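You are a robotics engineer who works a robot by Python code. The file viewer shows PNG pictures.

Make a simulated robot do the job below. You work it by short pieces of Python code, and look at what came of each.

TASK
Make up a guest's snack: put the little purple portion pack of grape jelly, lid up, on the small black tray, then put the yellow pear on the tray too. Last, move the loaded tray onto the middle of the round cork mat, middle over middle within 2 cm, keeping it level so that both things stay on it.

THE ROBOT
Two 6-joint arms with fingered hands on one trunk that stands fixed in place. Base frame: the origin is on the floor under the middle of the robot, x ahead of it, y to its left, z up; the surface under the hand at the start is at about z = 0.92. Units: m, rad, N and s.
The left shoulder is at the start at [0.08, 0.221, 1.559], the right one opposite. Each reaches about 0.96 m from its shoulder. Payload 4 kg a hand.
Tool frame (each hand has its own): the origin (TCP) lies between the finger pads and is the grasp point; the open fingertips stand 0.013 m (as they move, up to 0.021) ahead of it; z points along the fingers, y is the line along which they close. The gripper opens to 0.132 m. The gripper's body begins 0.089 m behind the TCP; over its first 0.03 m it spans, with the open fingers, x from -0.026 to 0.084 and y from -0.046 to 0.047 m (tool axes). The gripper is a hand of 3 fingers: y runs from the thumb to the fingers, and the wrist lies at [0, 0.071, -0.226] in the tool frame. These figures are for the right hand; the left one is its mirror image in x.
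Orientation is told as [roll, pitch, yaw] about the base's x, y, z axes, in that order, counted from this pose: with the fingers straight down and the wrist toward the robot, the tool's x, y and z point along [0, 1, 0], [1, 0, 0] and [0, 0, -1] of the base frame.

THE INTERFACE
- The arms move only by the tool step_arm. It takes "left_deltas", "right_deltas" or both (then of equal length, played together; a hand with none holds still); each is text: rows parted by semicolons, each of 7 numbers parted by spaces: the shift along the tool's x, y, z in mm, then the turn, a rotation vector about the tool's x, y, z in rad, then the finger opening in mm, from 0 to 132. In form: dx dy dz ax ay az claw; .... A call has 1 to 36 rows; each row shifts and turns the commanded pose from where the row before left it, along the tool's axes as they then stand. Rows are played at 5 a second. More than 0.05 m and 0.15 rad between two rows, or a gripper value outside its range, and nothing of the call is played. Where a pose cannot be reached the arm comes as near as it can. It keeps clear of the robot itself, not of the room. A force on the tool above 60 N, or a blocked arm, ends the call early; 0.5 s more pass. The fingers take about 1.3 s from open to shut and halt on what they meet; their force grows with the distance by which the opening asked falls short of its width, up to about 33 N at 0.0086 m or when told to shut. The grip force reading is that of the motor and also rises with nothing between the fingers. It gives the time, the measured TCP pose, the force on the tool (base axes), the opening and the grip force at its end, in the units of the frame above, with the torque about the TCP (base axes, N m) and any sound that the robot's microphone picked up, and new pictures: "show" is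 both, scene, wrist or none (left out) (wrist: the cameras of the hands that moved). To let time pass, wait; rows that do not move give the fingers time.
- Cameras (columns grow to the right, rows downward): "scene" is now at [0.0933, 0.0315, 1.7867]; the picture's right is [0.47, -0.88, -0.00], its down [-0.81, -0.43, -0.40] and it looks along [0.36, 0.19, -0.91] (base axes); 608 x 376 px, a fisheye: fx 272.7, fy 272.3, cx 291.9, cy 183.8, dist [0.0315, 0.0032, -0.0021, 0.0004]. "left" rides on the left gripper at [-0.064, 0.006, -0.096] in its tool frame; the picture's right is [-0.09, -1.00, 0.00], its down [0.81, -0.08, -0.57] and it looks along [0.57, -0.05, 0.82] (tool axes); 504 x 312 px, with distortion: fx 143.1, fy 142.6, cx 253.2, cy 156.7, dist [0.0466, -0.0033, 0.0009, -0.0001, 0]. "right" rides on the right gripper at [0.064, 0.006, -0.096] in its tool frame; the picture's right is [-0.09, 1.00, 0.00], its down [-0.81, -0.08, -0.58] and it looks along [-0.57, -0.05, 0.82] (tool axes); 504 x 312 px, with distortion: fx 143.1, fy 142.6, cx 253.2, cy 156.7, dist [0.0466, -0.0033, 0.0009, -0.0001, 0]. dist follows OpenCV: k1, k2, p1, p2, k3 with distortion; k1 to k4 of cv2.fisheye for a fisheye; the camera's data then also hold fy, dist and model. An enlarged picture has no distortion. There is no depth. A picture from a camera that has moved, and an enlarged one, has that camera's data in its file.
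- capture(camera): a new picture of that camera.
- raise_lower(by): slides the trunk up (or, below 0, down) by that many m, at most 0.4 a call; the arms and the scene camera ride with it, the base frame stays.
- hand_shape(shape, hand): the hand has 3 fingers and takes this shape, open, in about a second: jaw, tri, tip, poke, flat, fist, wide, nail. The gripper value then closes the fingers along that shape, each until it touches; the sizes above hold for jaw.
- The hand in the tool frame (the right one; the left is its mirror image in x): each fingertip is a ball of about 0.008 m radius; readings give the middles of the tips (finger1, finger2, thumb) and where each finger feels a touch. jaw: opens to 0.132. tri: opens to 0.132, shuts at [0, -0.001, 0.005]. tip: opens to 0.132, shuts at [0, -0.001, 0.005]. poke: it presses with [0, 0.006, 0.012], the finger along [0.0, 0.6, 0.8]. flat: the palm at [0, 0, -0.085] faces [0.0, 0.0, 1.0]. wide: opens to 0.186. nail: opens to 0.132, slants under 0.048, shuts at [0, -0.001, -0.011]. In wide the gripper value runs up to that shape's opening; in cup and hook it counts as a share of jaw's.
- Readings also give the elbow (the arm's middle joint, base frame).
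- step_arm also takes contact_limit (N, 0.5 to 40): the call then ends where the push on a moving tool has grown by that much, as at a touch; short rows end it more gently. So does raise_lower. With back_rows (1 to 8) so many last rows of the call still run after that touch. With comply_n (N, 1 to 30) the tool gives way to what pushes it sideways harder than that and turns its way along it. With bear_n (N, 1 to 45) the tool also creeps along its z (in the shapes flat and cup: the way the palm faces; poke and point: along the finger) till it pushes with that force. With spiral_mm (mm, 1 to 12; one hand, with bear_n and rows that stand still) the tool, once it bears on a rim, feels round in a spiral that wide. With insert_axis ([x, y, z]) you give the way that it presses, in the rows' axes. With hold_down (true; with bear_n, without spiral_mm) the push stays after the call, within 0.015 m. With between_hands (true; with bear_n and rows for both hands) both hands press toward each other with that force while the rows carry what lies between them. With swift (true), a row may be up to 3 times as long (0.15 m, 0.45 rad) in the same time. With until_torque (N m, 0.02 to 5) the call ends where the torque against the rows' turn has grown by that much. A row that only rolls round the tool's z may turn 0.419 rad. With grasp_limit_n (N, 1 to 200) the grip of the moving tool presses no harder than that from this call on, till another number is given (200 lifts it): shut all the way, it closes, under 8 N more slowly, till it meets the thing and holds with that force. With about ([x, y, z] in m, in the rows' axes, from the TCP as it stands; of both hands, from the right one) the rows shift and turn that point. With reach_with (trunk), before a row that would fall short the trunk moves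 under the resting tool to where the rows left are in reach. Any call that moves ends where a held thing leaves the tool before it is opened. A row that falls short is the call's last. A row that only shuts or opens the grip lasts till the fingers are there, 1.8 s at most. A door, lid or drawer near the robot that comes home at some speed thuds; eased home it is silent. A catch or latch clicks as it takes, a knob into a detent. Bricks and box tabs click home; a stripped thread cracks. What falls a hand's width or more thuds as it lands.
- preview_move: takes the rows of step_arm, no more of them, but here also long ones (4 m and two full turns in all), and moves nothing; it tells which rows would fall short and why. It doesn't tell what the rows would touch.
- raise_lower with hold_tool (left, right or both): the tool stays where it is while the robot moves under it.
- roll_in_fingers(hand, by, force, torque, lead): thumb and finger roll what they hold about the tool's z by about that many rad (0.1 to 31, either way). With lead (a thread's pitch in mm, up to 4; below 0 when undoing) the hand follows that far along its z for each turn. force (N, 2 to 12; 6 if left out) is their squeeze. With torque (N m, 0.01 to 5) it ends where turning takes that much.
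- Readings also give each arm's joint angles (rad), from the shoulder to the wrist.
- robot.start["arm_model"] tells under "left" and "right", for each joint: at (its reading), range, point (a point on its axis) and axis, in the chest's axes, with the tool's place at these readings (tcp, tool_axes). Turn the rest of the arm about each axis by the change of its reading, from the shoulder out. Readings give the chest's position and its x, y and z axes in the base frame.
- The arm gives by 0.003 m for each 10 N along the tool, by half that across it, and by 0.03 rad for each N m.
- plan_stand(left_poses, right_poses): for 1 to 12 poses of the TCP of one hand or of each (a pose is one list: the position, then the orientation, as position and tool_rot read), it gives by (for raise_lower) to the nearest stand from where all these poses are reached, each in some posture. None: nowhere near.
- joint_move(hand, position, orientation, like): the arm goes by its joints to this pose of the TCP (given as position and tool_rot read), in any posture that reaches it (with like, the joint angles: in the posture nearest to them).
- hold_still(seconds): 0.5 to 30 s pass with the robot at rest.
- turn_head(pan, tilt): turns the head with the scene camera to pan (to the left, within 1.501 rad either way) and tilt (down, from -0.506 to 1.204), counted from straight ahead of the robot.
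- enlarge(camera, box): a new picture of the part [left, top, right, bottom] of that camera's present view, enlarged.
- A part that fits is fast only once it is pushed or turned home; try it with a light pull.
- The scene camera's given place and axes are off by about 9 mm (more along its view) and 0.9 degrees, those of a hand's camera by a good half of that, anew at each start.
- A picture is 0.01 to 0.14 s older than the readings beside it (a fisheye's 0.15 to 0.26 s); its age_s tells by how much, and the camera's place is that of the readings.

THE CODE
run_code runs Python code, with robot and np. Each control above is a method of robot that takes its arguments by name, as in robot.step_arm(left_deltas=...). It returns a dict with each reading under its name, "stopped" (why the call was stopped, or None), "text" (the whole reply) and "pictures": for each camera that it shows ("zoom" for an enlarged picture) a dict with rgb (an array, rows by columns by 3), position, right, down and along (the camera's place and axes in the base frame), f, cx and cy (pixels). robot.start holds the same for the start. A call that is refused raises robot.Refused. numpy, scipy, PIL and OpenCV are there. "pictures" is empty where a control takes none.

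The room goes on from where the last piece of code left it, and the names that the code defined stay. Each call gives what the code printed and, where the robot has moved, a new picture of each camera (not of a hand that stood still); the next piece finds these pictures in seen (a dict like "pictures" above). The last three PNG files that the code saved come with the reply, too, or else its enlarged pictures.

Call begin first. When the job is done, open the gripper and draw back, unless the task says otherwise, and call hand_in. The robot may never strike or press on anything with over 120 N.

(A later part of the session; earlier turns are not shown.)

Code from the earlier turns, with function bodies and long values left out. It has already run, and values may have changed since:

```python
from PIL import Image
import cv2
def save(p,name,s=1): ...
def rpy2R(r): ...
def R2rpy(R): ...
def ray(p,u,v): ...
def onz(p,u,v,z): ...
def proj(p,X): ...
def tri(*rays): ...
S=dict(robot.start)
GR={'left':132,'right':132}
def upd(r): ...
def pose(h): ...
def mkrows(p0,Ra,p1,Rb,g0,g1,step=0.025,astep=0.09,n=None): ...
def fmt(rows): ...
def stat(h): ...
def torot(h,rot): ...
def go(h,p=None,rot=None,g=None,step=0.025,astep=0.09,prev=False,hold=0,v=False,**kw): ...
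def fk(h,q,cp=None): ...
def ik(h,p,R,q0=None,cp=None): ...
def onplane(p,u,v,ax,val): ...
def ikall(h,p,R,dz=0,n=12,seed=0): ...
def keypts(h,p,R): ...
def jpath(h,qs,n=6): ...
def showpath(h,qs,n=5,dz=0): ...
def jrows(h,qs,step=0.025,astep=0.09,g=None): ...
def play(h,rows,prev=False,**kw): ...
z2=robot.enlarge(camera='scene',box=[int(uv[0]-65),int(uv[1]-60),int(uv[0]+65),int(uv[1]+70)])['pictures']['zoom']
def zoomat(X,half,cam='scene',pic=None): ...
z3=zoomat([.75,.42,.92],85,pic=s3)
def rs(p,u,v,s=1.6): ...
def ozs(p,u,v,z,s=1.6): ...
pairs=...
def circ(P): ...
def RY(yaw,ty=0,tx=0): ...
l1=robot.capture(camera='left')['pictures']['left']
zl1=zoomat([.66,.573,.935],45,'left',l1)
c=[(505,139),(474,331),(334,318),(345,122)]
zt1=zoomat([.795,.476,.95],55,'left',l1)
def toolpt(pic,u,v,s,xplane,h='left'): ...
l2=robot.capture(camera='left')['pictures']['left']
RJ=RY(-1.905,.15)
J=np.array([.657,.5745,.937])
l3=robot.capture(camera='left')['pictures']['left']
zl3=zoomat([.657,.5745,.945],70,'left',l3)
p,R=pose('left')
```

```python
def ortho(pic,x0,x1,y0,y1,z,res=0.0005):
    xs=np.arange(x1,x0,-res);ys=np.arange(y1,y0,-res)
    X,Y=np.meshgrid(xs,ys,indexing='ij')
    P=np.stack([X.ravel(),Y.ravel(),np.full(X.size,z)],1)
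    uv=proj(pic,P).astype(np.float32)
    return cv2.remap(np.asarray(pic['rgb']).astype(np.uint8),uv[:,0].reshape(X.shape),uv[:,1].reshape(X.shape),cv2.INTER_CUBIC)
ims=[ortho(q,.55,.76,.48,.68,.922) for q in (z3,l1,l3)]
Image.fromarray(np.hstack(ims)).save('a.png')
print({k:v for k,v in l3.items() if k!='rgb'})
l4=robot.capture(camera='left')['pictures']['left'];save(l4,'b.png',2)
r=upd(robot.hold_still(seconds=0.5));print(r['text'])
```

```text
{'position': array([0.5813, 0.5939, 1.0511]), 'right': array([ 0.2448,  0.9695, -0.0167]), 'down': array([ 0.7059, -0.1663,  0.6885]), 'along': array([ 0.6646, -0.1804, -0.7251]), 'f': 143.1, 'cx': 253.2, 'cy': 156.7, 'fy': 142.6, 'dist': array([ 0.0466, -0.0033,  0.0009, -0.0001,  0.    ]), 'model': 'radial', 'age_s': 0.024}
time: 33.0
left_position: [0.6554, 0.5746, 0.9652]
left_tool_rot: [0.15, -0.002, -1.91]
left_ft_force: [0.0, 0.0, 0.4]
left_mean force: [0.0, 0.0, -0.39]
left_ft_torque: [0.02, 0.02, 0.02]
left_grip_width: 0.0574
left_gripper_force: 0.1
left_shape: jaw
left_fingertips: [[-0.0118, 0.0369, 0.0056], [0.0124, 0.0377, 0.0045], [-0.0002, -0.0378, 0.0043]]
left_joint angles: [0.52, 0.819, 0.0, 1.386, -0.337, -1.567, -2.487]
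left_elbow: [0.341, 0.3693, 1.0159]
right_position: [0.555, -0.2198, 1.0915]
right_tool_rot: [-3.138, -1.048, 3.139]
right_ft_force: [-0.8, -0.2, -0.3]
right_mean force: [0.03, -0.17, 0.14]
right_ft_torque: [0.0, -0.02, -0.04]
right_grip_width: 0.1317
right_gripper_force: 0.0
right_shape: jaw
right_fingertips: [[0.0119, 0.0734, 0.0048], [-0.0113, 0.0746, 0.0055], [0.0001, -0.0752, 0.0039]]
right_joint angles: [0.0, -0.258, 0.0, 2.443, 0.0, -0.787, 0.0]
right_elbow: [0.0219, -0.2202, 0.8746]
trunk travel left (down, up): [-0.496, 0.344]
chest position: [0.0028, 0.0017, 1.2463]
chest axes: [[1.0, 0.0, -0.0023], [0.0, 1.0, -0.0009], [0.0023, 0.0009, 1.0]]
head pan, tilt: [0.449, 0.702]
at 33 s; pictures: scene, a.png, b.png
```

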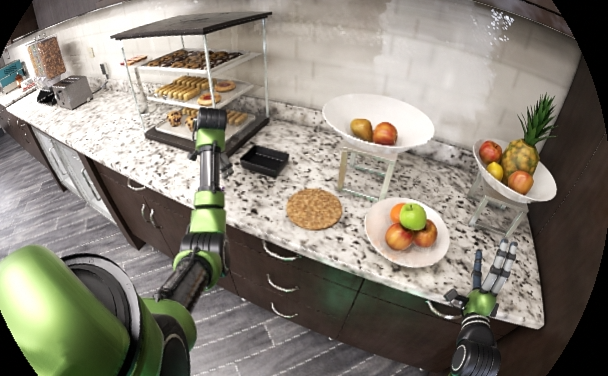

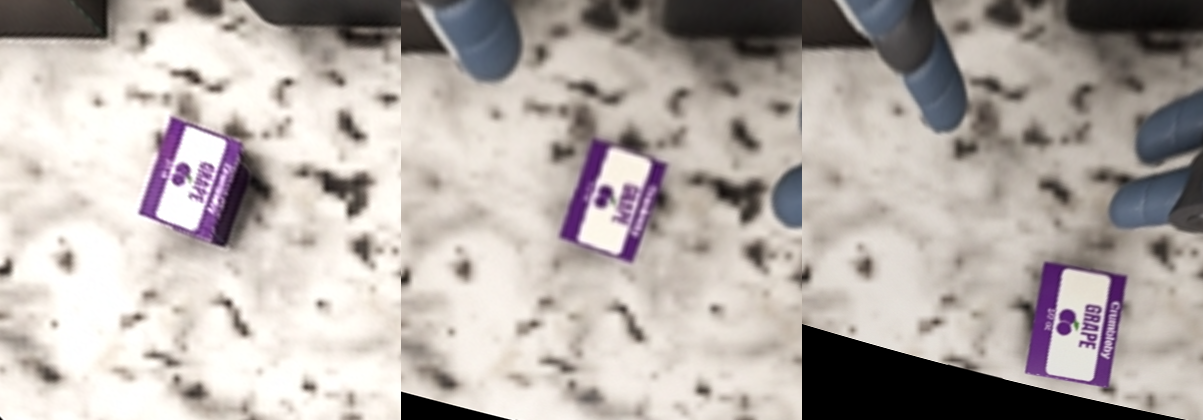

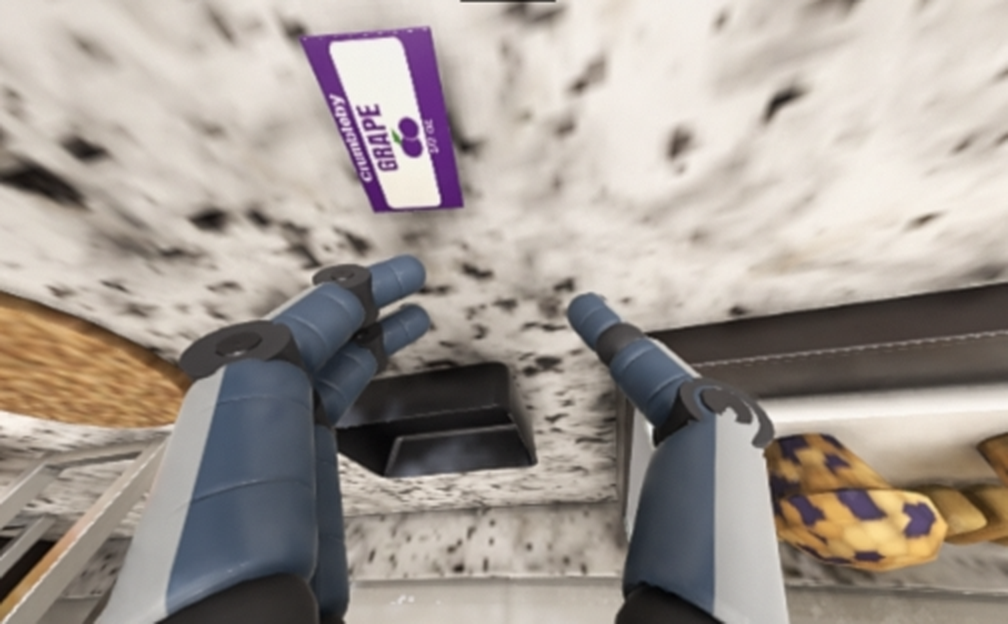

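```python
def rect(pic,c,z,s):
    P=np.array([ozs(pic,u,v,z,s) for u,v in c]);print(z,P.mean(0),[ (round(float(np.linalg.norm(P[(i+1)%4]-P[i])),4),round(float(np.degrees(np.arctan2(*(P[(i+1)%4]-P[i])[[1,0]]))),1)) for i in range(4)]);return P
for zz in (.93,.935,.94): P=rect(l4,[(429,27),(463,207),(374,212),(302,39)],zz,2)
P=rect(l4,[(429,27),(463,207),(374,212),(302,39)],.935,2)
J=P.mean(0);J[2]=.937
d=(P[1]-P[0])+(P[2]-P[3]);ya=np.arctan2(d[1],d[0])-np.pi/2;print(ya)
RJ=RY(ya,.15)
go('left',pose('left')[0]+[0,0,.025],step=.012)
go('left',J+[0,0,.045],RJ,step=.012,hold=2)
l5=robot.capture(camera='left')['pictures']['left'];save(l5,'a.png',2)
```

```text
0.93 [0.597  0.5464 0.93  ] [(0.053, -9.9), (0.039, -100.0), (0.0525, 169.6), (0.0385, 80.7)]
0.935 [0.5964 0.5484 0.935 ] [(0.0508, -9.9), (0.0374, -100.0), (0.0504, 169.6), (0.0369, 80.7)]
0.94 [0.5957 0.5503 0.94  ] [(0.0486, -9.9), (0.0358, -100.0), (0.0482, 169.6), (0.0353, 80.7)]
0.935 [0.5964 0.5484 0.935 ] [(0.0508, -9.9), (0.0374, -100.0), (0.0504, 169.6), (0.0369, 80.7)]
-1.7474385002815849
left p [0.6566, 0.5731, 0.9887] rot [0.15, -0.001, -1.908] F [0.5, -0.1, 0.1] T [-0.06, -0.03, 0.01] w 0.0574 gf 0.1 q [0.52, 0.855, 0.0, 1.396, -0.339, -1.611, -2.501] stop None
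left p [0.5946, 0.5495, 0.9843] rot [0.148, 0.002, -1.749] F [1.1, 0.2, 0.2] T [0.01, -0.02, 0.0] w 0.0574 gf 0.0 q [0.513, 0.71, 0.0, 1.672, -0.449, -1.778, -2.442] stop None
at 36 s; pictures: scene, left, a.png
```

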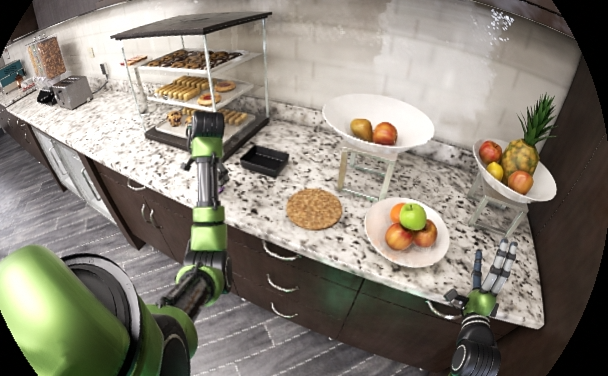

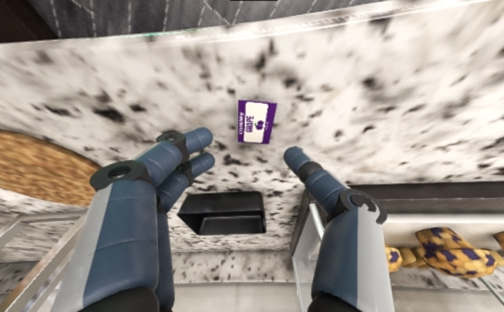

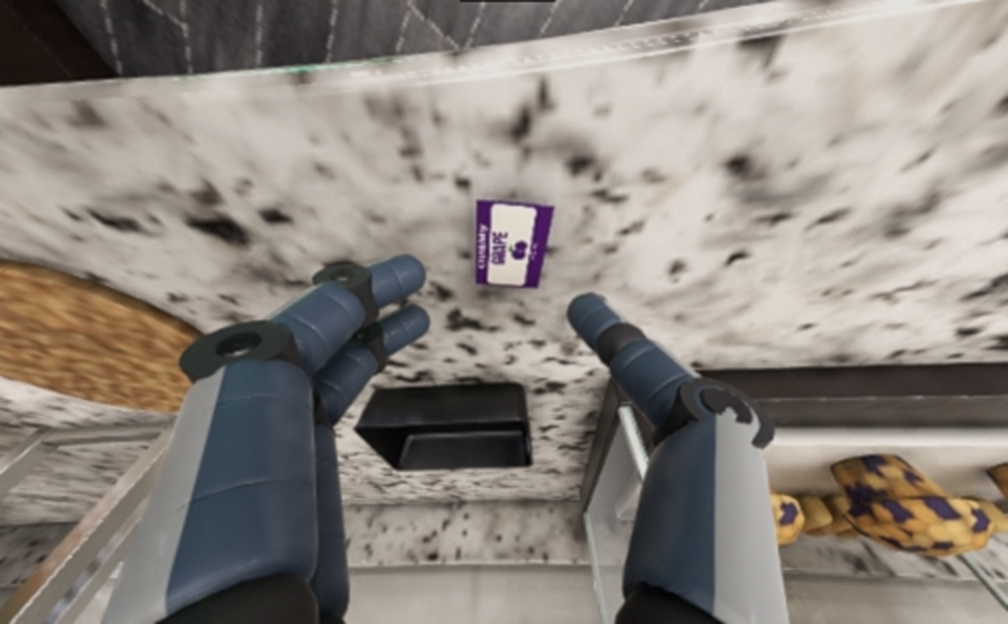

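```python
c5=[(554,207),(538,288),(476,283),(476,199)]
c4=[(429,27),(463,207),(374,212),(302,39)]
Q=np.array([tri(rs(l4,*a,2),rs(l5,*b,2))[0] for a,b in zip(c4,c5)]);print(Q,Q.mean(0))
P=rect(l5,c5,.935,2)
J=P.mean(0)+[-.002,.002,0];print(J)
go('left',[J[0],J[1],.955],RJ,step=.01)
go('left',[J[0],J[1],.925],RJ,step=.003,contact_limit=3)
l6=robot.capture(camera='left')['pictures']['left'];save(l6,'a.png',2)
```

```text
[[0.5747 0.5717 0.9385]
 [0.6231 0.5636 0.9375]
 [0.6165 0.528  0.938 ]
 [0.5686 0.536  0.9374]] [0.5957 0.5498 0.9378]
0.935 [0.597 0.55  0.935] [(0.049, -9.4), (0.0368, -100.2), (0.0492, 170.8), (0.0369, 79.5)]
[0.595 0.552 0.935]
left p [0.5958, 0.5522, 0.9552] rot [0.153, -0.003, -1.75] F [0.1, -0.2, -0.5] T [-0.03, -0.02, 0.0] w 0.0574 gf 0.0 q [0.52, 0.665, 0.0, 1.653, -0.435, -1.716, -2.41] stop None
time: 39.0
left_position: [0.5975, 0.5533, 0.937]
left_tool_rot: [0.151, -0.005, -1.752]
left_ft_force: [0.3, 0.0, 2.0]
left_ft_torque: [-0.05, 0.02, 0.01]
left_grip_width: 0.0575
left_gripper_force: 0.1
left_shape: jaw
left_fingertips: [[-0.0118, 0.0369, 0.0056], [0.0124, 0.0377, 0.0045], [-0.0002, -0.0378, 0.0043]]
left_touch: [[-0.0164, 0.0376, 0.0147], -, -]
left_joint angles: [0.52, 0.642, 0.0, 1.634, -0.431, -1.682, -2.395]
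left_elbow: [0.299, 0.3487, 0.9681]
right_position: [0.5546, -0.2196, 1.0916]
right_tool_rot: [-3.138, -1.048, 3.139]
right_ft_force: [-0.1, 0.4, -0.4]
right_ft_torque: [0.0, -0.02, -0.01]
right_grip_width: 0.1317
right_gripper_force: 0.1
right_shape: jaw
right_fingertips: [[0.0119, 0.0734, 0.0048], [-0.0113, 0.0746, 0.0055], [0.0001, -0.0752, 0.0039]]
right_joint angles: [0.0, -0.257, 0.0, 2.443, 0.0, -0.787, 0.0]
right_elbow: [0.0219, -0.2202, 0.8746]
left joints allow a turn about the tool's z of: [0.698, -0.698]
trunk travel left (down, up): [-0.499, 0.341]
chest position: [0.0025, 0.0016, 1.2462]
chest axes: [[1.0, 0.0, -0.002], [0.0, 1.0, -0.0009], [0.002, 0.0009, 1.0]]
head pan, tilt: [0.449, 0.702]
stopped in row 9 (left hand): the force on the tool changed by as much as was asked; the commanded pose now lies on the row's line, as far along as the tool got
left p [0.5975, 0.5533, 0.937] rot [0.151, -0.005, -1.752] F [0.3, 0.0, 2.0] T [-0.05, 0.02, 0.01] w 0.0575 gf 0.1 q [0.52, 0.642, 0.0, 1.634, -0.431, -1.682, -2.395] stop stopped in row 9 (left hand): the force on the tool changed by as much as was asked; the commanded pose now lies on the row's line, as far along as the tool got
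at 39 s; pictures: scene, left, a.png
```

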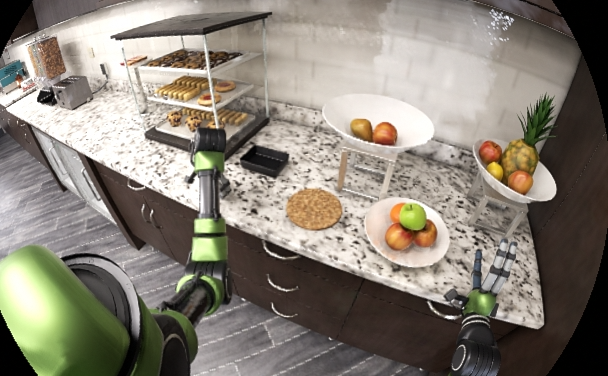

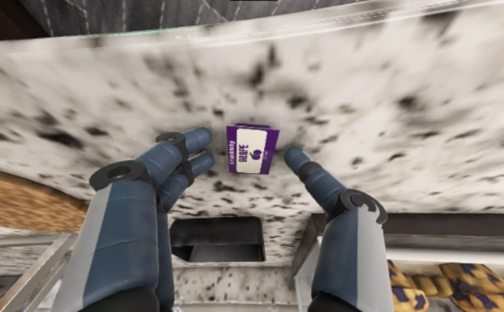

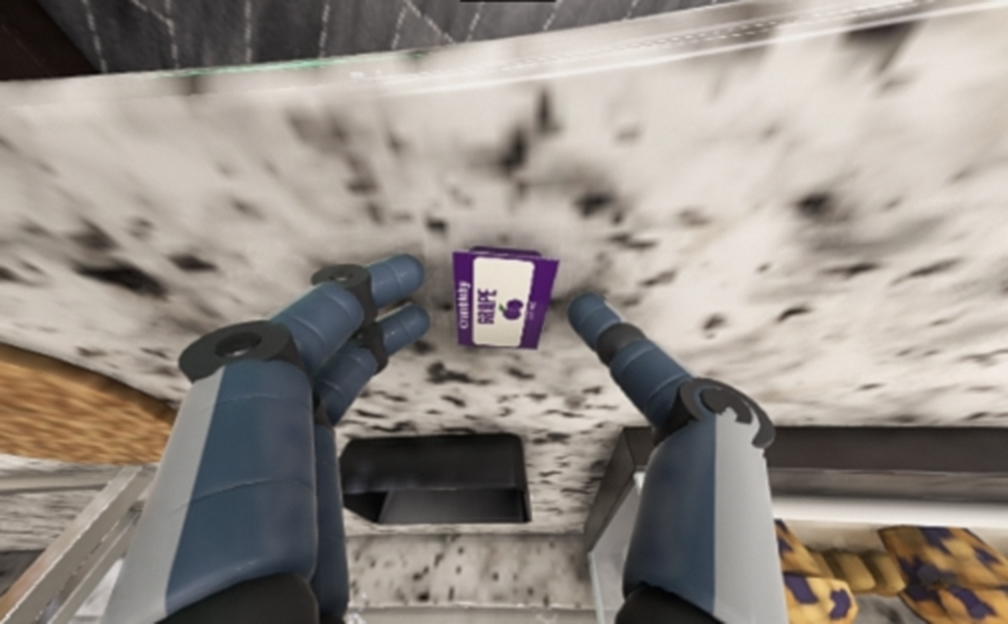

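```python
def grip(h,g,n=6,**kw):
    GR[h]=g
    r=upd(robot.step_arm(**{h+'_deltas':fmt([[0]*6+[g]]*n)},**kw));stat(h);print(S[h+'_fingertips'],r.get(h+'_touch'),r.get(h+'_mean force'),[ (k,r[k]) for k in r if 'sound' in k]);return r
go('left',[.5965,.5525,.9385],RJ)
grip('left',42,3,grasp_limit_n=7)
grip('left',20,6,grasp_limit_n=7)
l6=robot.capture(camera='left')['pictures']['left'];save(zoomat(pose('left')[0],60,'left',l6),'a.png',1.6)
```

```text
left p [0.5947, 0.5506, 0.9385] rot [0.145, 0.0, -1.741] F [0.2, -0.5, 0.1] T [0.04, 0.01, -0.02] w 0.0577 gf 0.0 q [0.515, 0.641, 0.0, 1.641, -0.445, -1.688, -2.393] stop None
left p [0.5947, 0.5506, 0.9388] rot [0.145, 0.002, -1.739] F [0.1, -0.1, 0.7] T [-0.01, -0.03, 0.0] w 0.0426 gf 0.2 q [0.515, 0.641, 0.0, 1.641, -0.447, -1.688, -2.393] stop None
[[-0.0124, 0.0297, 0.0041], [0.0121, 0.0291, 0.0051], [0.0004, -0.0291, 0.0041]] None [0.09, -0.11, -0.18] []
left p [0.5947, 0.5505, 0.9389] rot [0.145, 0.002, -1.739] F [-1.1, -0.1, -0.7] T [-0.06, 0.0, 0.01] w 0.0307 gf 7.0 q [0.515, 0.641, 0.0, 1.641, -0.447, -1.689, -2.393] stop None
[[-0.0119, 0.0236, 0.0048], [0.0126, 0.0243, 0.0049], [-0.0001, -0.0234, 0.004]] [[-0.0128, 0.017, 0.0048], [0.0119, 0.0182, 0.005], [-0.0001, -0.0163, 0.0043]] [-0.09, 0.08, 0.02] []
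at 43 s; pictures: scene, left, a.png
```

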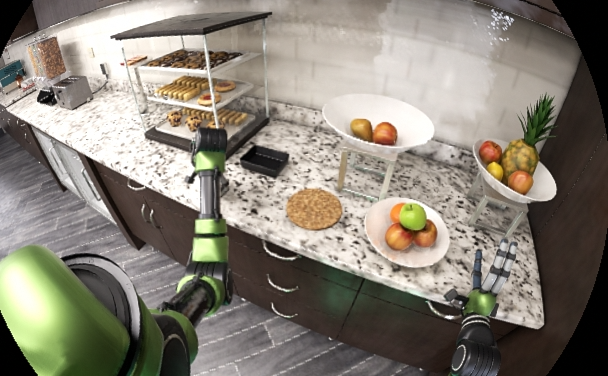

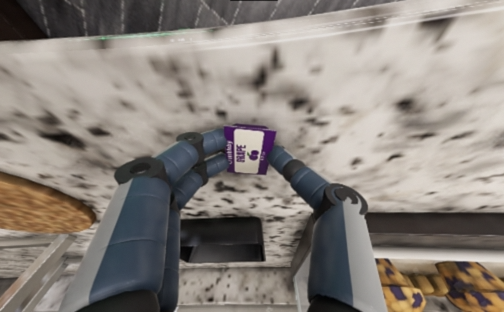

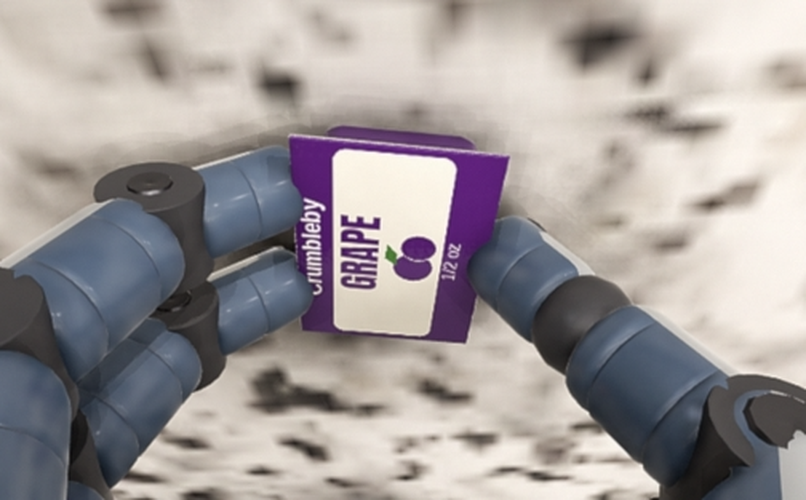

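```python
go('left',pose('left')[0]+[0,0,.03],step=.008)
go('left',[.62,.53,1.01],step=.012)
RP=RY(-np.pi/2-.03,.145)
go('left',[.755,.49,1.01],RP,step=.015,hold=2)
l7=robot.capture(camera='left')['pictures']['left'];save(l7,'a.png',2.5)
s7=robot.capture(camera='scene')['pictures']['scene'];z7=zoomat([.78,.48,.97],50,pic=s7);save(z7,'b.png',1.6);print(S['chest position'],S.get('left_touch'))
```

```text
left p [0.5927, 0.5503, 0.9677] rot [0.145, 0.002, -1.739] F [0.7, 0.3, 0.0] T [0.0, -0.02, -0.01] w 0.0306 gf 7.7 q [0.515, 0.684, 0.0, 1.665, -0.452, -1.751, -2.423] stop None
left p [0.6218, 0.5291, 1.0096] rot [0.145, 0.002, -1.739] F [0.7, 0.0, -0.4] T [0.03, -0.02, 0.04] w 0.0306 gf 7.3 q [0.456, 0.785, 0.0, 1.616, -0.49, -1.815, -2.41] stop None
left p [0.7555, 0.4915, 1.0109] rot [0.148, 0.002, -1.603] F [-0.3, 0.2, 0.5] T [0.02, 0.03, -0.05] w 0.0302 gf 7.0 q [0.304, 1.086, 0.0, 0.99, -0.611, -1.655, -2.039] stop None
[0.0033, 0.0014, 1.2463] [[-0.0105, 0.0166, 0.0057], [0.0124, 0.0169, 0.0051], [0.0001, -0.0165, 0.0038]]
at 48 s; pictures: scene, left, a.png, b.png
```

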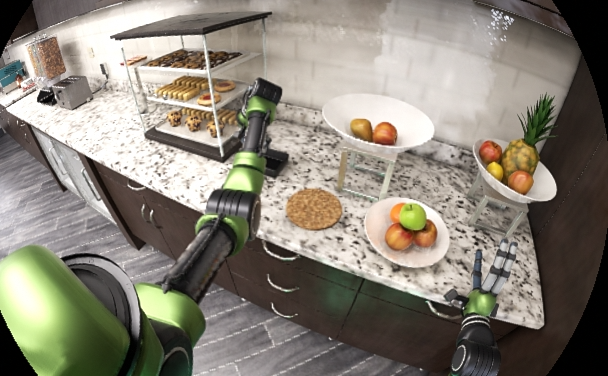

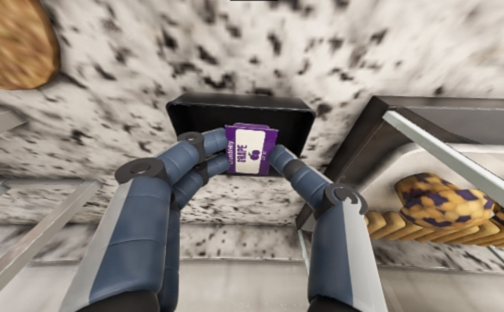

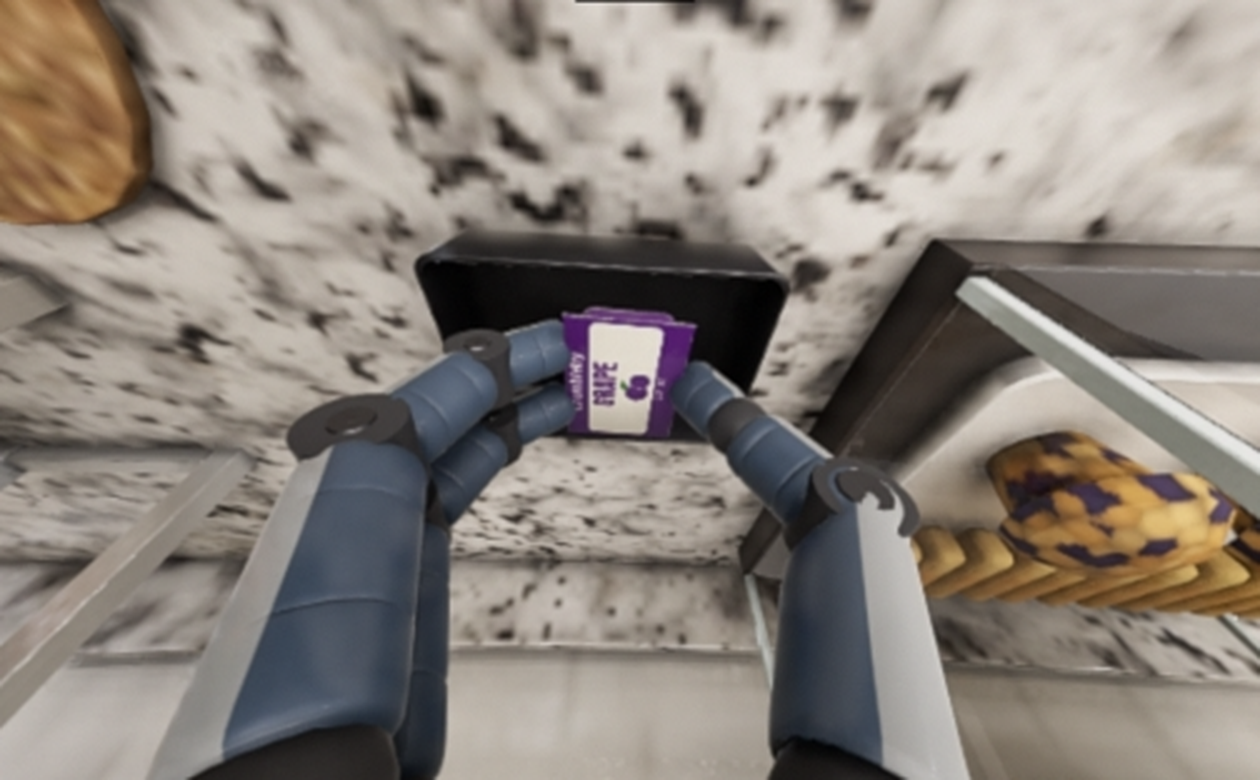

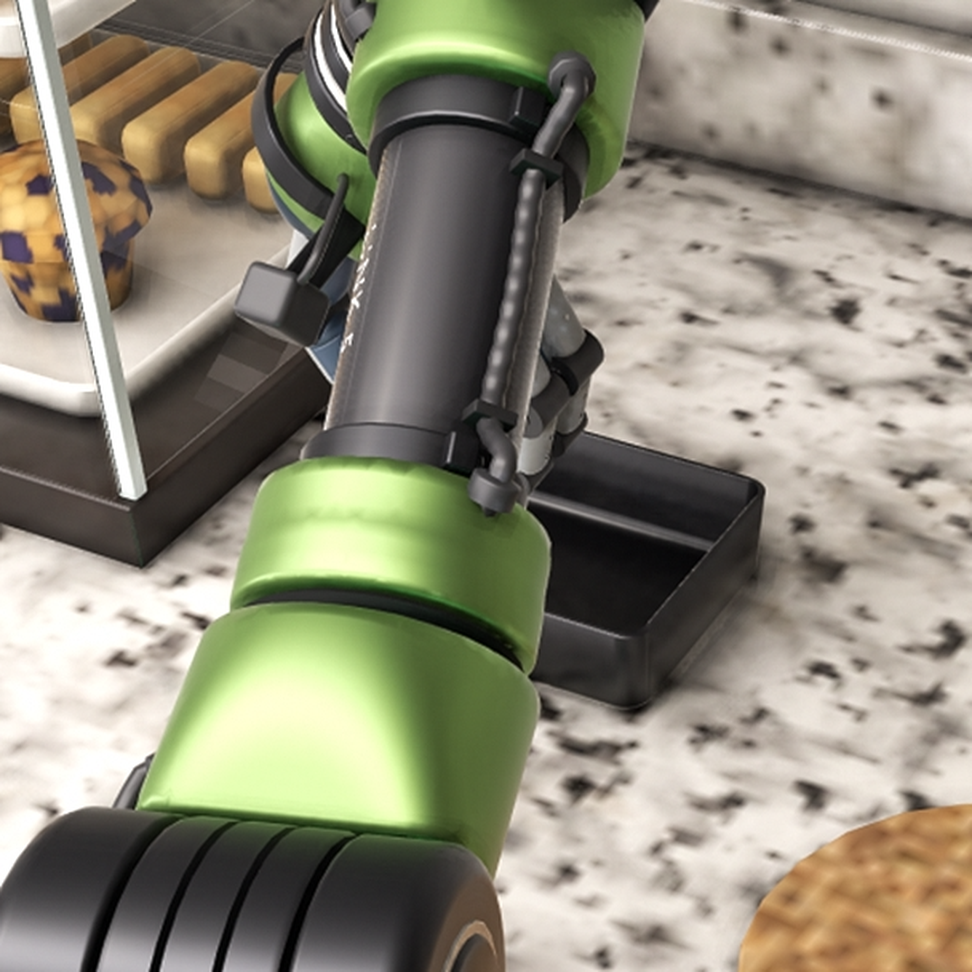

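```python
print('NL',tri(rs(l7,783,281,2.5),rs(zt1,552,147),rs(l5,525,421,2)))
print('NR',tri(rs(l7,420,261,2.5),rs(l5,357,428,2)))
for zz in (.955,.96,.965):
    print(zz,[ozs(l7,u,v,zz,2.5) for u,v in [(450,258),(600,266),(760,277),(787,292),(752,390),(418,275),(440,335),(680,438)]])
print('bottom',[ozs(l7,u,v,.921,2.5) for u,v in [(470,231),(745,244)]])
ims=[ortho(q,.70,.90,.37,.59,.958) for q in (z2,z3,l1,l7)]
Image.fromarray(np.vstack([np.hstack(ims[:2]),np.hstack(ims[2:])])).save('a.png')
go('left',[.792,.497,.94],RP,prev=True)
```

```text
NL (array([0.7422, 0.551 , 0.9583]), [np.float64(0.000524970021603199), np.float64(0.0012022476252293577), np.float64(0.0010255173603175188)])
NR (array([0.7434, 0.4081, 0.9595]), [np.float64(0.001477248265723728), np.float64(0.0014772482657236762)])
0.955 [array([0.743 , 0.4162, 0.955 ]), array([0.7419, 0.4759, 0.955 ]), array([0.7426, 0.5419, 0.955 ]), array([0.7485, 0.5553, 0.955 ]), array([0.8059, 0.5572, 0.955 ]), array([0.7513, 0.401 , 0.955 ]), array([0.7811, 0.4005, 0.955 ]), array([0.8492, 0.5248, 0.955 ])]
0.96 [array([0.7407, 0.4187, 0.96  ]), array([0.7396, 0.4763, 0.96  ]), array([0.7403, 0.54  , 0.96  ]), array([0.746 , 0.5529, 0.96  ]), array([0.8014, 0.5547, 0.96  ]), array([0.7487, 0.4041, 0.96  ]), array([0.7774, 0.4035, 0.96  ]), array([0.8432, 0.5234, 0.96  ])]
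0.965 [array([0.7384, 0.4212, 0.965 ]), array([0.7373, 0.4767, 0.965 ]), array([0.738 , 0.5381, 0.965 ]), array([0.7435, 0.5505, 0.965 ]), array([0.7968, 0.5523, 0.965 ]), array([0.7461, 0.4071, 0.965 ]), array([0.7737, 0.4066, 0.965 ]), array([0.8371, 0.5221, 0.965 ])]
bottom [array([0.7448, 0.4123, 0.921 ]), array([0.7422, 0.5428, 0.921 ])]
every row is in reach
left fingertips at the last pose, as now bent (base frame): [[0.78, 0.474, 0.934], [0.803, 0.473, 0.937], [0.793, 0.521, 0.937]]
at 48 s; pictures: scene, a.png
```

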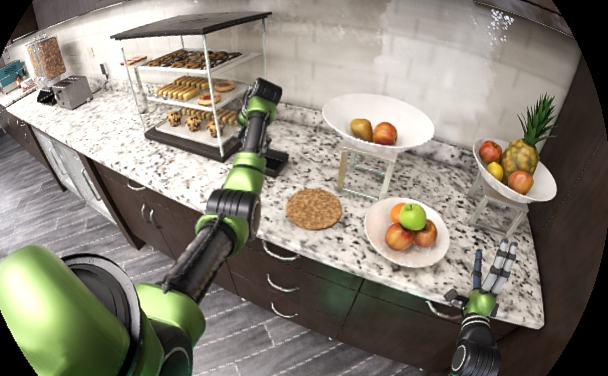

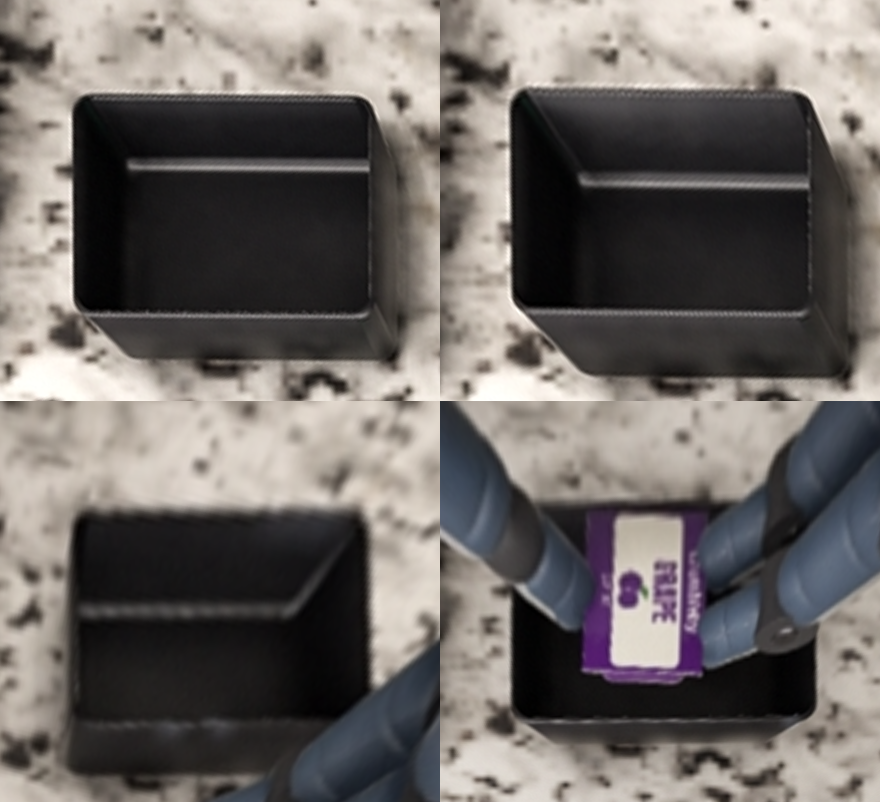

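```python
RP=RY(-np.pi/2,.145)
go('left',[.792,.501,1.0],RP,step=.01)
go('left',[.792,.501,.96],RP,step=.005,contact_limit=3)
if not S['stopped']:
    go('left',[.792,.501,.934],RP,step=.002,contact_limit=2)
print(S.get('left_touch'))
l8=robot.capture(camera='left')['pictures']['left'];save(l8,'a.png',2.5)
```

```text
left p [0.7929, 0.4998, 1.0013] rot [0.146, 0.005, -1.573] F [0.1, -0.8, 0.2] T [-0.04, 0.0, 0.03] w 0.0301 gf 7.1 q [0.298, 1.255, 0.0, 0.604, -0.625, -1.499, -1.888] stop None
left p [0.7901, 0.5016, 0.9593] rot [0.139, -0.001, -1.571] F [-0.7, 0.0, -0.4] T [0.01, 0.01, -0.01] w 0.0302 gf 7.2 q [0.3, 1.215, 0.0, 0.569, -0.627, -1.442, -1.85] stop None
time: 55.3
left_position: [0.792, 0.5017, 0.9412]
left_tool_rot: [0.152, -0.006, -1.565]
left_ft_force: [0.8, -0.6, 1.2]
left_ft_torque: [0.04, 0.02, 0.02]
left_grip_width: 0.0302
left_gripper_force: 6.7
left_shape: jaw
left_fingertips: [[-0.0123, 0.0226, 0.0051], [0.0118, 0.0226, 0.0049], [0.0001, -0.0241, 0.0044]]
left_touch: [[-0.0117, 0.0165, 0.0053], [0.012, 0.0175, 0.0049], [0.0001, -0.0166, 0.0042]]
left_joint angles: [0.302, 1.211, 0.0, 0.52, -0.627, -1.398, -1.806]
left_elbow: [0.4275, 0.3289, 1.1499]
right_position: [0.5545, -0.2199, 1.0916]
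right_tool_rot: [-3.14, -1.048, 3.139]
right_ft_force: [0.1, -0.2, 0.8]
right_ft_torque: [0.01, 0.01, -0.01]
right_grip_width: 0.1317
right_gripper_force: 0.1
right_shape: jaw
right_fingertips: [[0.0119, 0.0734, 0.0048], [-0.0113, 0.0746, 0.0055], [0.0001, -0.0752, 0.0039]]
right_joint angles: [0.0, -0.258, 0.0, 2.445, 0.0, -0.787, 0.0]
right_elbow: [0.0219, -0.2202, 0.8746]
left joints allow a turn about the tool's z of: [1.047, 0.0]
trunk travel left (down, up): [-0.499, 0.341]
chest position: [0.0025, 0.0003, 1.2463]
chest axes: [[1.0, 0.0, -0.0026], [0.0, 1.0, -0.0006], [0.0026, 0.0006, 1.0]]
head pan, tilt: [0.449, 0.702]
stopped in row 13 (left hand): the force on the tool changed by as much as was asked; the commanded pose now lies on the row's line, as far along as the tool got
left p [0.792, 0.5017, 0.9412] rot [0.152, -0.006, -1.565] F [0.8, -0.6, 1.2] T [0.04, 0.02, 0.02] w 0.0302 gf 6.7 q [0.302, 1.211, 0.0, 0.52, -0.627, -1.398, -1.806] stop stopped in row 13 (left hand): the force on the tool changed by as much as was asked; the commanded pose now lies on the row's line, as far along as the tool got
[[-0.0117, 0.0165, 0.0053], [0.012, 0.0175, 0.0049], [0.0001, -0.0166, 0.0042]]
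at 55 s; pictures: scene, left, a.png
```

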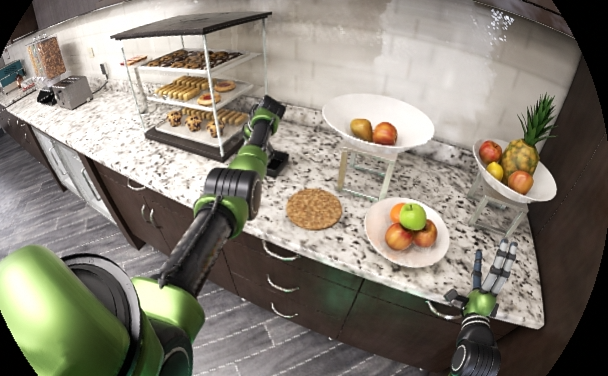

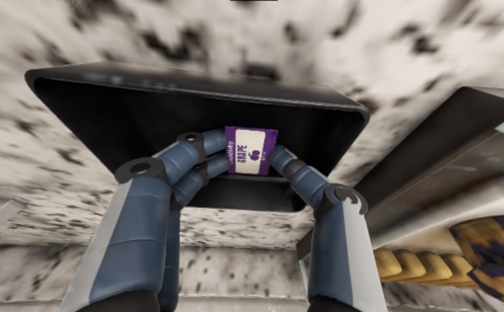

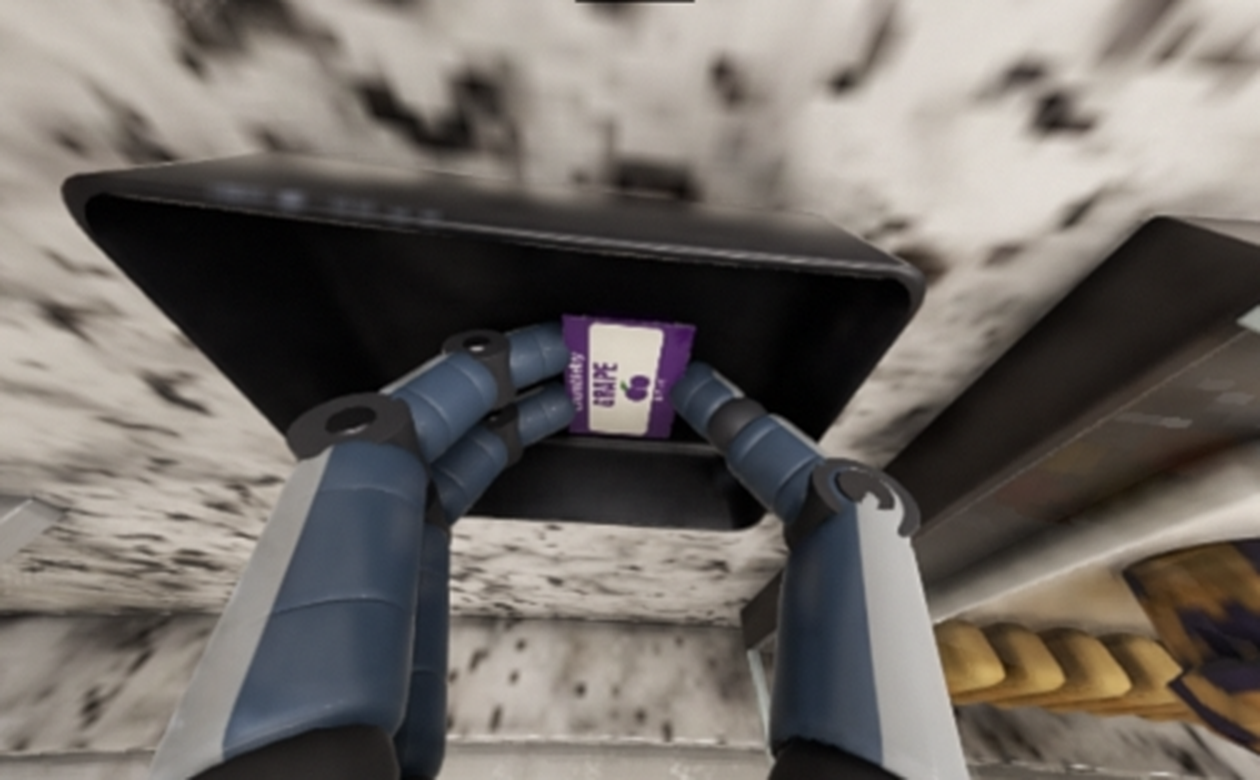

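```python
grip('left',42,5)
go('left',pose('left')[0]+[0,0,.012],step=.004)
go('left',[.79,.50,.985],RP,step=.008)
grip('left',4,6)
go('left',[.79,.452,.985],RP,step=.012,hold=2)
l9=robot.capture(camera='left')['pictures']['left'];save(l9,'a.png',2.5)
```

```text
left p [0.7921, 0.5018, 0.9407] rot [0.15, -0.006, -1.565] F [-0.2, -1.0, -0.8] T [0.03, -0.05, 0.03] w 0.0413 gf 0.1 q [0.302, 1.211, 0.0, 0.52, -0.627, -1.398, -1.806] stop None
[[-0.0123, 0.0276, 0.0058], [0.012, 0.0291, 0.0052], [-0.0002, -0.0297, 0.0039]] None [0.1, 0.05, 0.38] []
left p [0.79, 0.5004, 0.9531] rot [0.15, -0.006, -1.565] F [-0.5, 1.0, -0.4] T [0.02, -0.01, -0.04] w 0.0413 gf 0.1 q [0.3, 1.201, 0.0, 0.576, -0.623, -1.436, -1.833] stop None
left p [0.7916, 0.5009, 0.9852] rot [0.143, 0.001, -1.571] F [0.4, -0.5, 0.4] T [0.0, 0.0, -0.02] w 0.0413 gf 0.0 q [0.3, 1.237, 0.0, 0.593, -0.625, -1.478, -1.874] stop None
left p [0.7917, 0.501, 0.9852] rot [0.143, 0.001, -1.571] F [0.2, 0.5, 0.1] T [0.0, 0.0, -0.01] w 0.0034 gf 0.2 q [0.3, 1.239, 0.0, 0.593, -0.625, -1.477, -1.874] stop None
[[-0.0123, 0.0105, 0.0051], [0.0125, 0.0104, 0.005], [0.0005, -0.0113, 0.0036]] None [-0.07, -0.09, 0.05] []
left p [0.7894, 0.4529, 0.984] rot [0.145, 0.002, -1.573] F [-0.1, 0.1, 0.8] T [0.01, 0.01, 0.0] w 0.0034 gf 0.0 q [0.232, 1.155, 0.0, 0.757, -0.646, -1.581, -1.871] stop None
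at 64 s; pictures: scene, left, a.png
```

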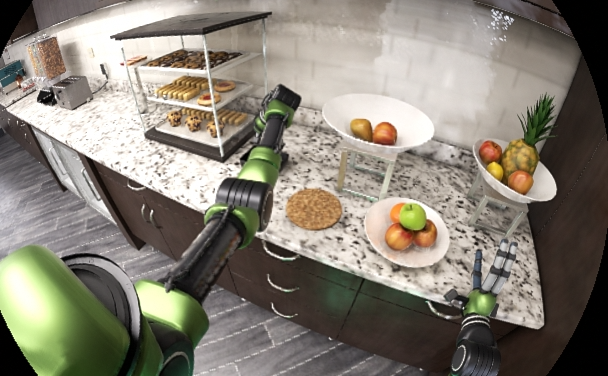

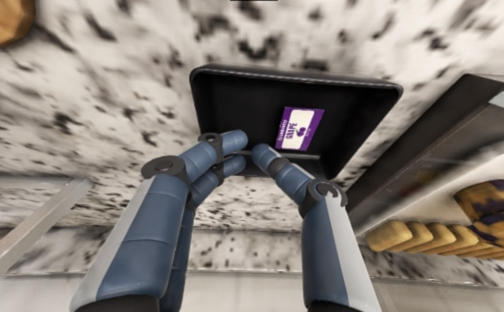

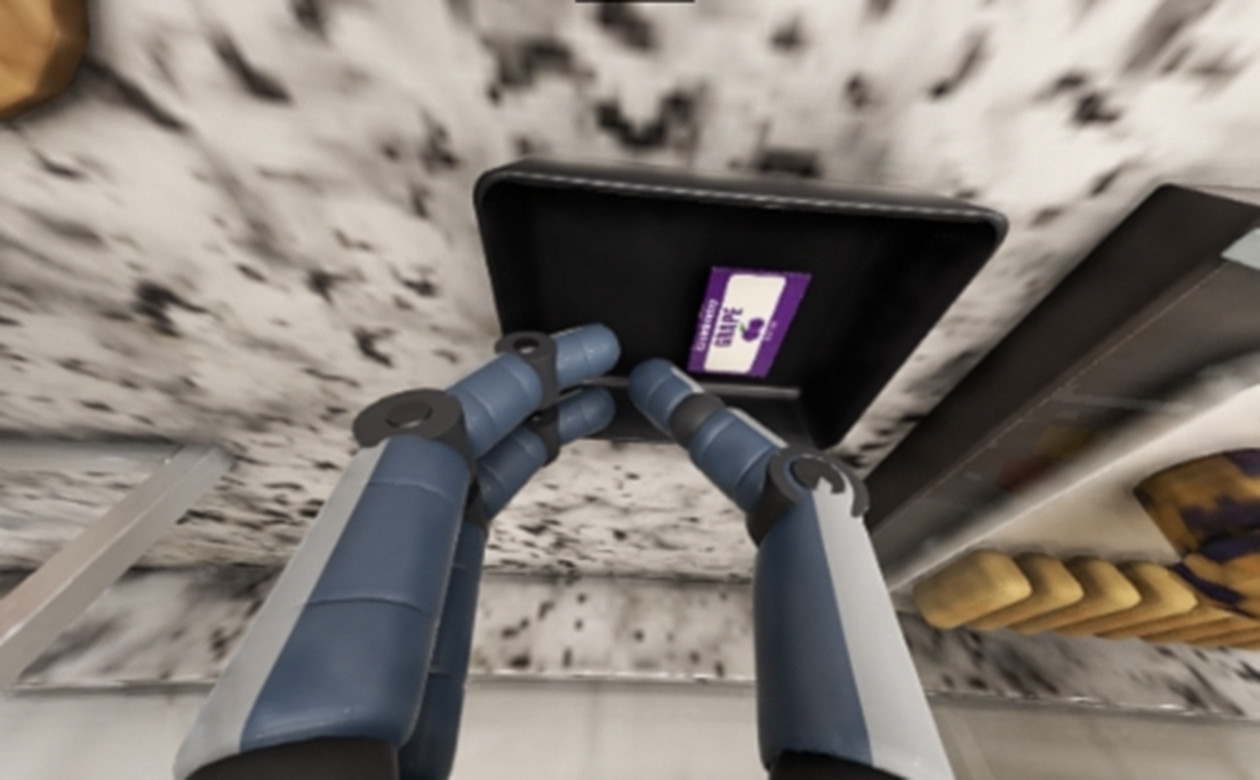

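```python
P=rect(l9,[(811,274),(765,376),(687,371),(712,266)],.938,2.5)
xj=P.mean(0)[0]-.001
go('left',[xj,.454,.96],RP,step=.006,contact_limit=3)
go('left',[xj,.454,.9435],RP,step=.003,contact_limit=2)
if not S['stopped']:
    go('left',[xj,.484,.9435],RP,step=.003,contact_limit=2)
l9=robot.capture(camera='left')['pictures']['left'];save(l9,'a.png',2.5)
```

```text
0.938 [0.7932 0.4992 0.938 ] [(0.0507, 0.5), (0.0372, -89.2), (0.0511, -179.3), (0.0374, 90.2)]
left p [0.7927, 0.4522, 0.961] rot [0.142, 0.002, -1.572] F [0.0, -0.2, 0.2] T [-0.01, 0.0, -0.02] w 0.0034 gf 0.1 q [0.232, 1.14, 0.0, 0.724, -0.644, -1.541, -1.841] stop None
left p [0.793, 0.4554, 0.943] rot [0.142, 0.002, -1.572] F [-0.8, -0.1, -0.4] T [0.0, 0.0, -0.01] w 0.0034 gf 0.2 q [0.236, 1.131, 0.0, 0.689, -0.646, -1.504, -1.817] stop None
left p [0.7904, 0.4825, 0.9442] rot [0.154, -0.003, -1.573] F [0.5, 0.3, 0.7] T [0.01, -0.02, 0.01] w 0.0034 gf 0.1 q [0.276, 1.15, 0.0, 0.656, -0.627, -1.463, -1.834] stop None
at 69 s; pictures: scene, left, a.png
```

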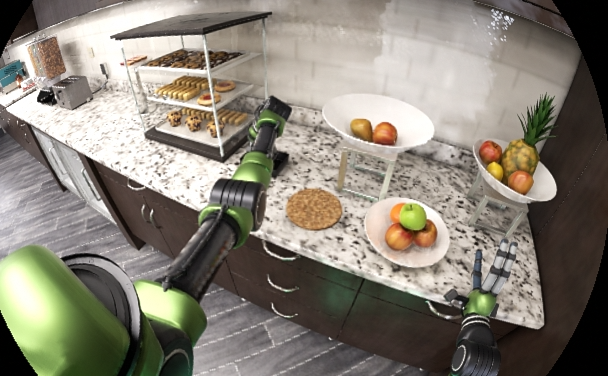

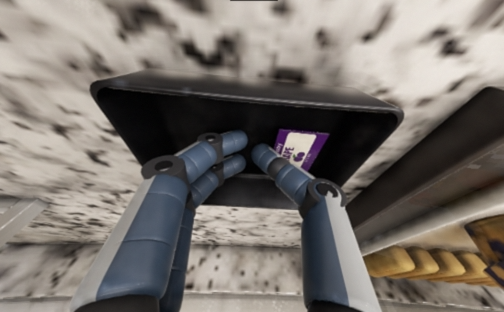

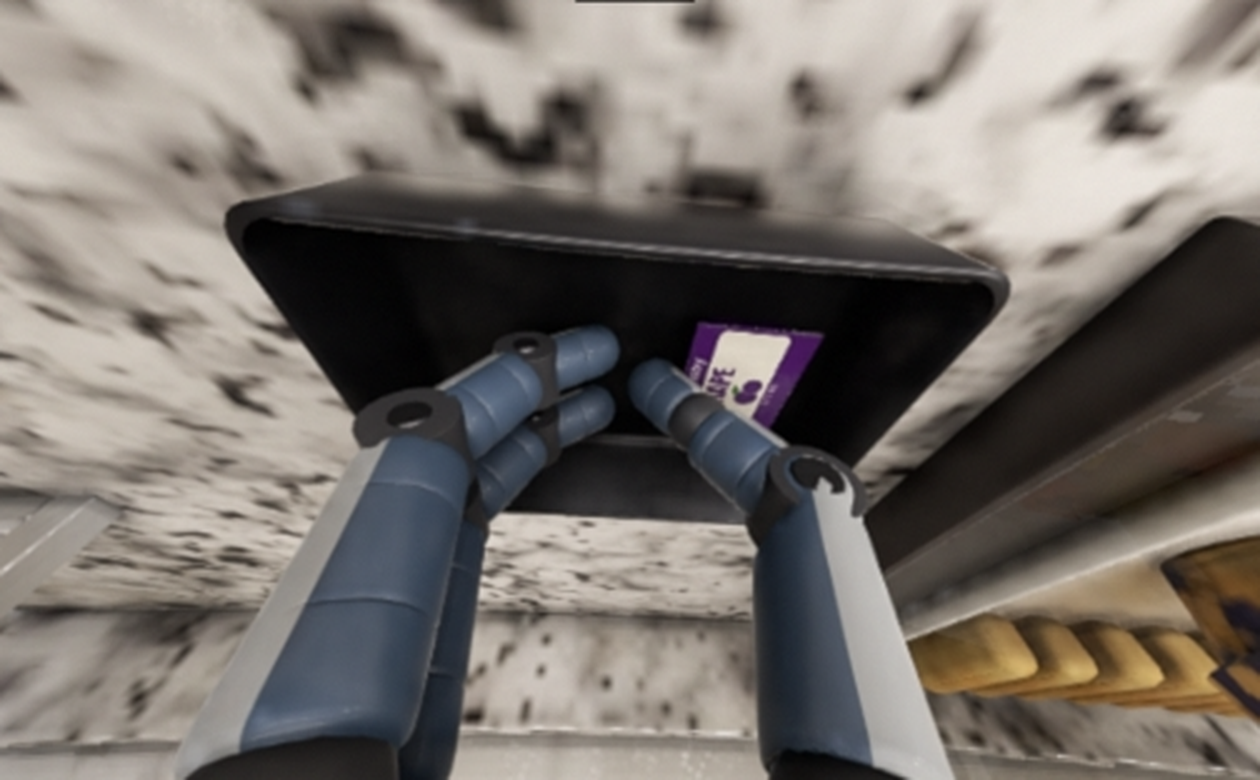

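```python
a=ozs(l9,823,333,.938,2.5);w=ozs(l9,880,430,.96,2.5);print(a,w,ozs(l9,698,322,.938,2.5))
dy=float(np.clip(w[1]-a[1]-.009,0,.012));print(dy)
p=pose('left')[0]
go('left',[p[0]+.001,p[1]+dy+.001,.9435],RP,step=.002,contact_limit=1.5)
p=pose('left')[0]
go('left',p+[0,-.008,.002],RP,step=.004)
go('left',[.785,.47,1.02],RP,step=.012,hold=1)
l9=robot.capture(camera='left')['pictures']['left'];save(zoomat([.795,.48,.94],85,'left',l9),'a.png',2)
```

```text
[0.7695 0.5367 0.938 ] [0.7861 0.5525 0.96  ] [0.7691 0.4993 0.938 ]
0.006818231588254018
left p [0.7926, 0.4917, 0.9429] rot [0.142, -0.002, -1.564] F [-0.1, -0.1, 0.2] T [0.0, 0.01, 0.02] w 0.0034 gf 0.0 q [0.286, 1.199, 0.0, 0.552, -0.635, -1.426, -1.812] stop None
left p [0.7932, 0.4829, 0.9442] rot [0.149, 0.004, -1.574] F [0.5, -0.3, -0.2] T [0.01, -0.01, -0.01] w 0.0034 gf 0.0 q [0.276, 1.169, 0.0, 0.616, -0.635, -1.45, -1.826] stop None
left p [0.7833, 0.4721, 1.0212] rot [0.141, -0.002, -1.575] F [0.3, 0.4, 0.4] T [-0.02, 0.01, 0.0] w 0.0034 gf 0.0 q [0.264, 1.199, 0.0, 0.784, -0.634, -1.621, -1.937] stop None
at 73 s; pictures: scene, left, a.png
```

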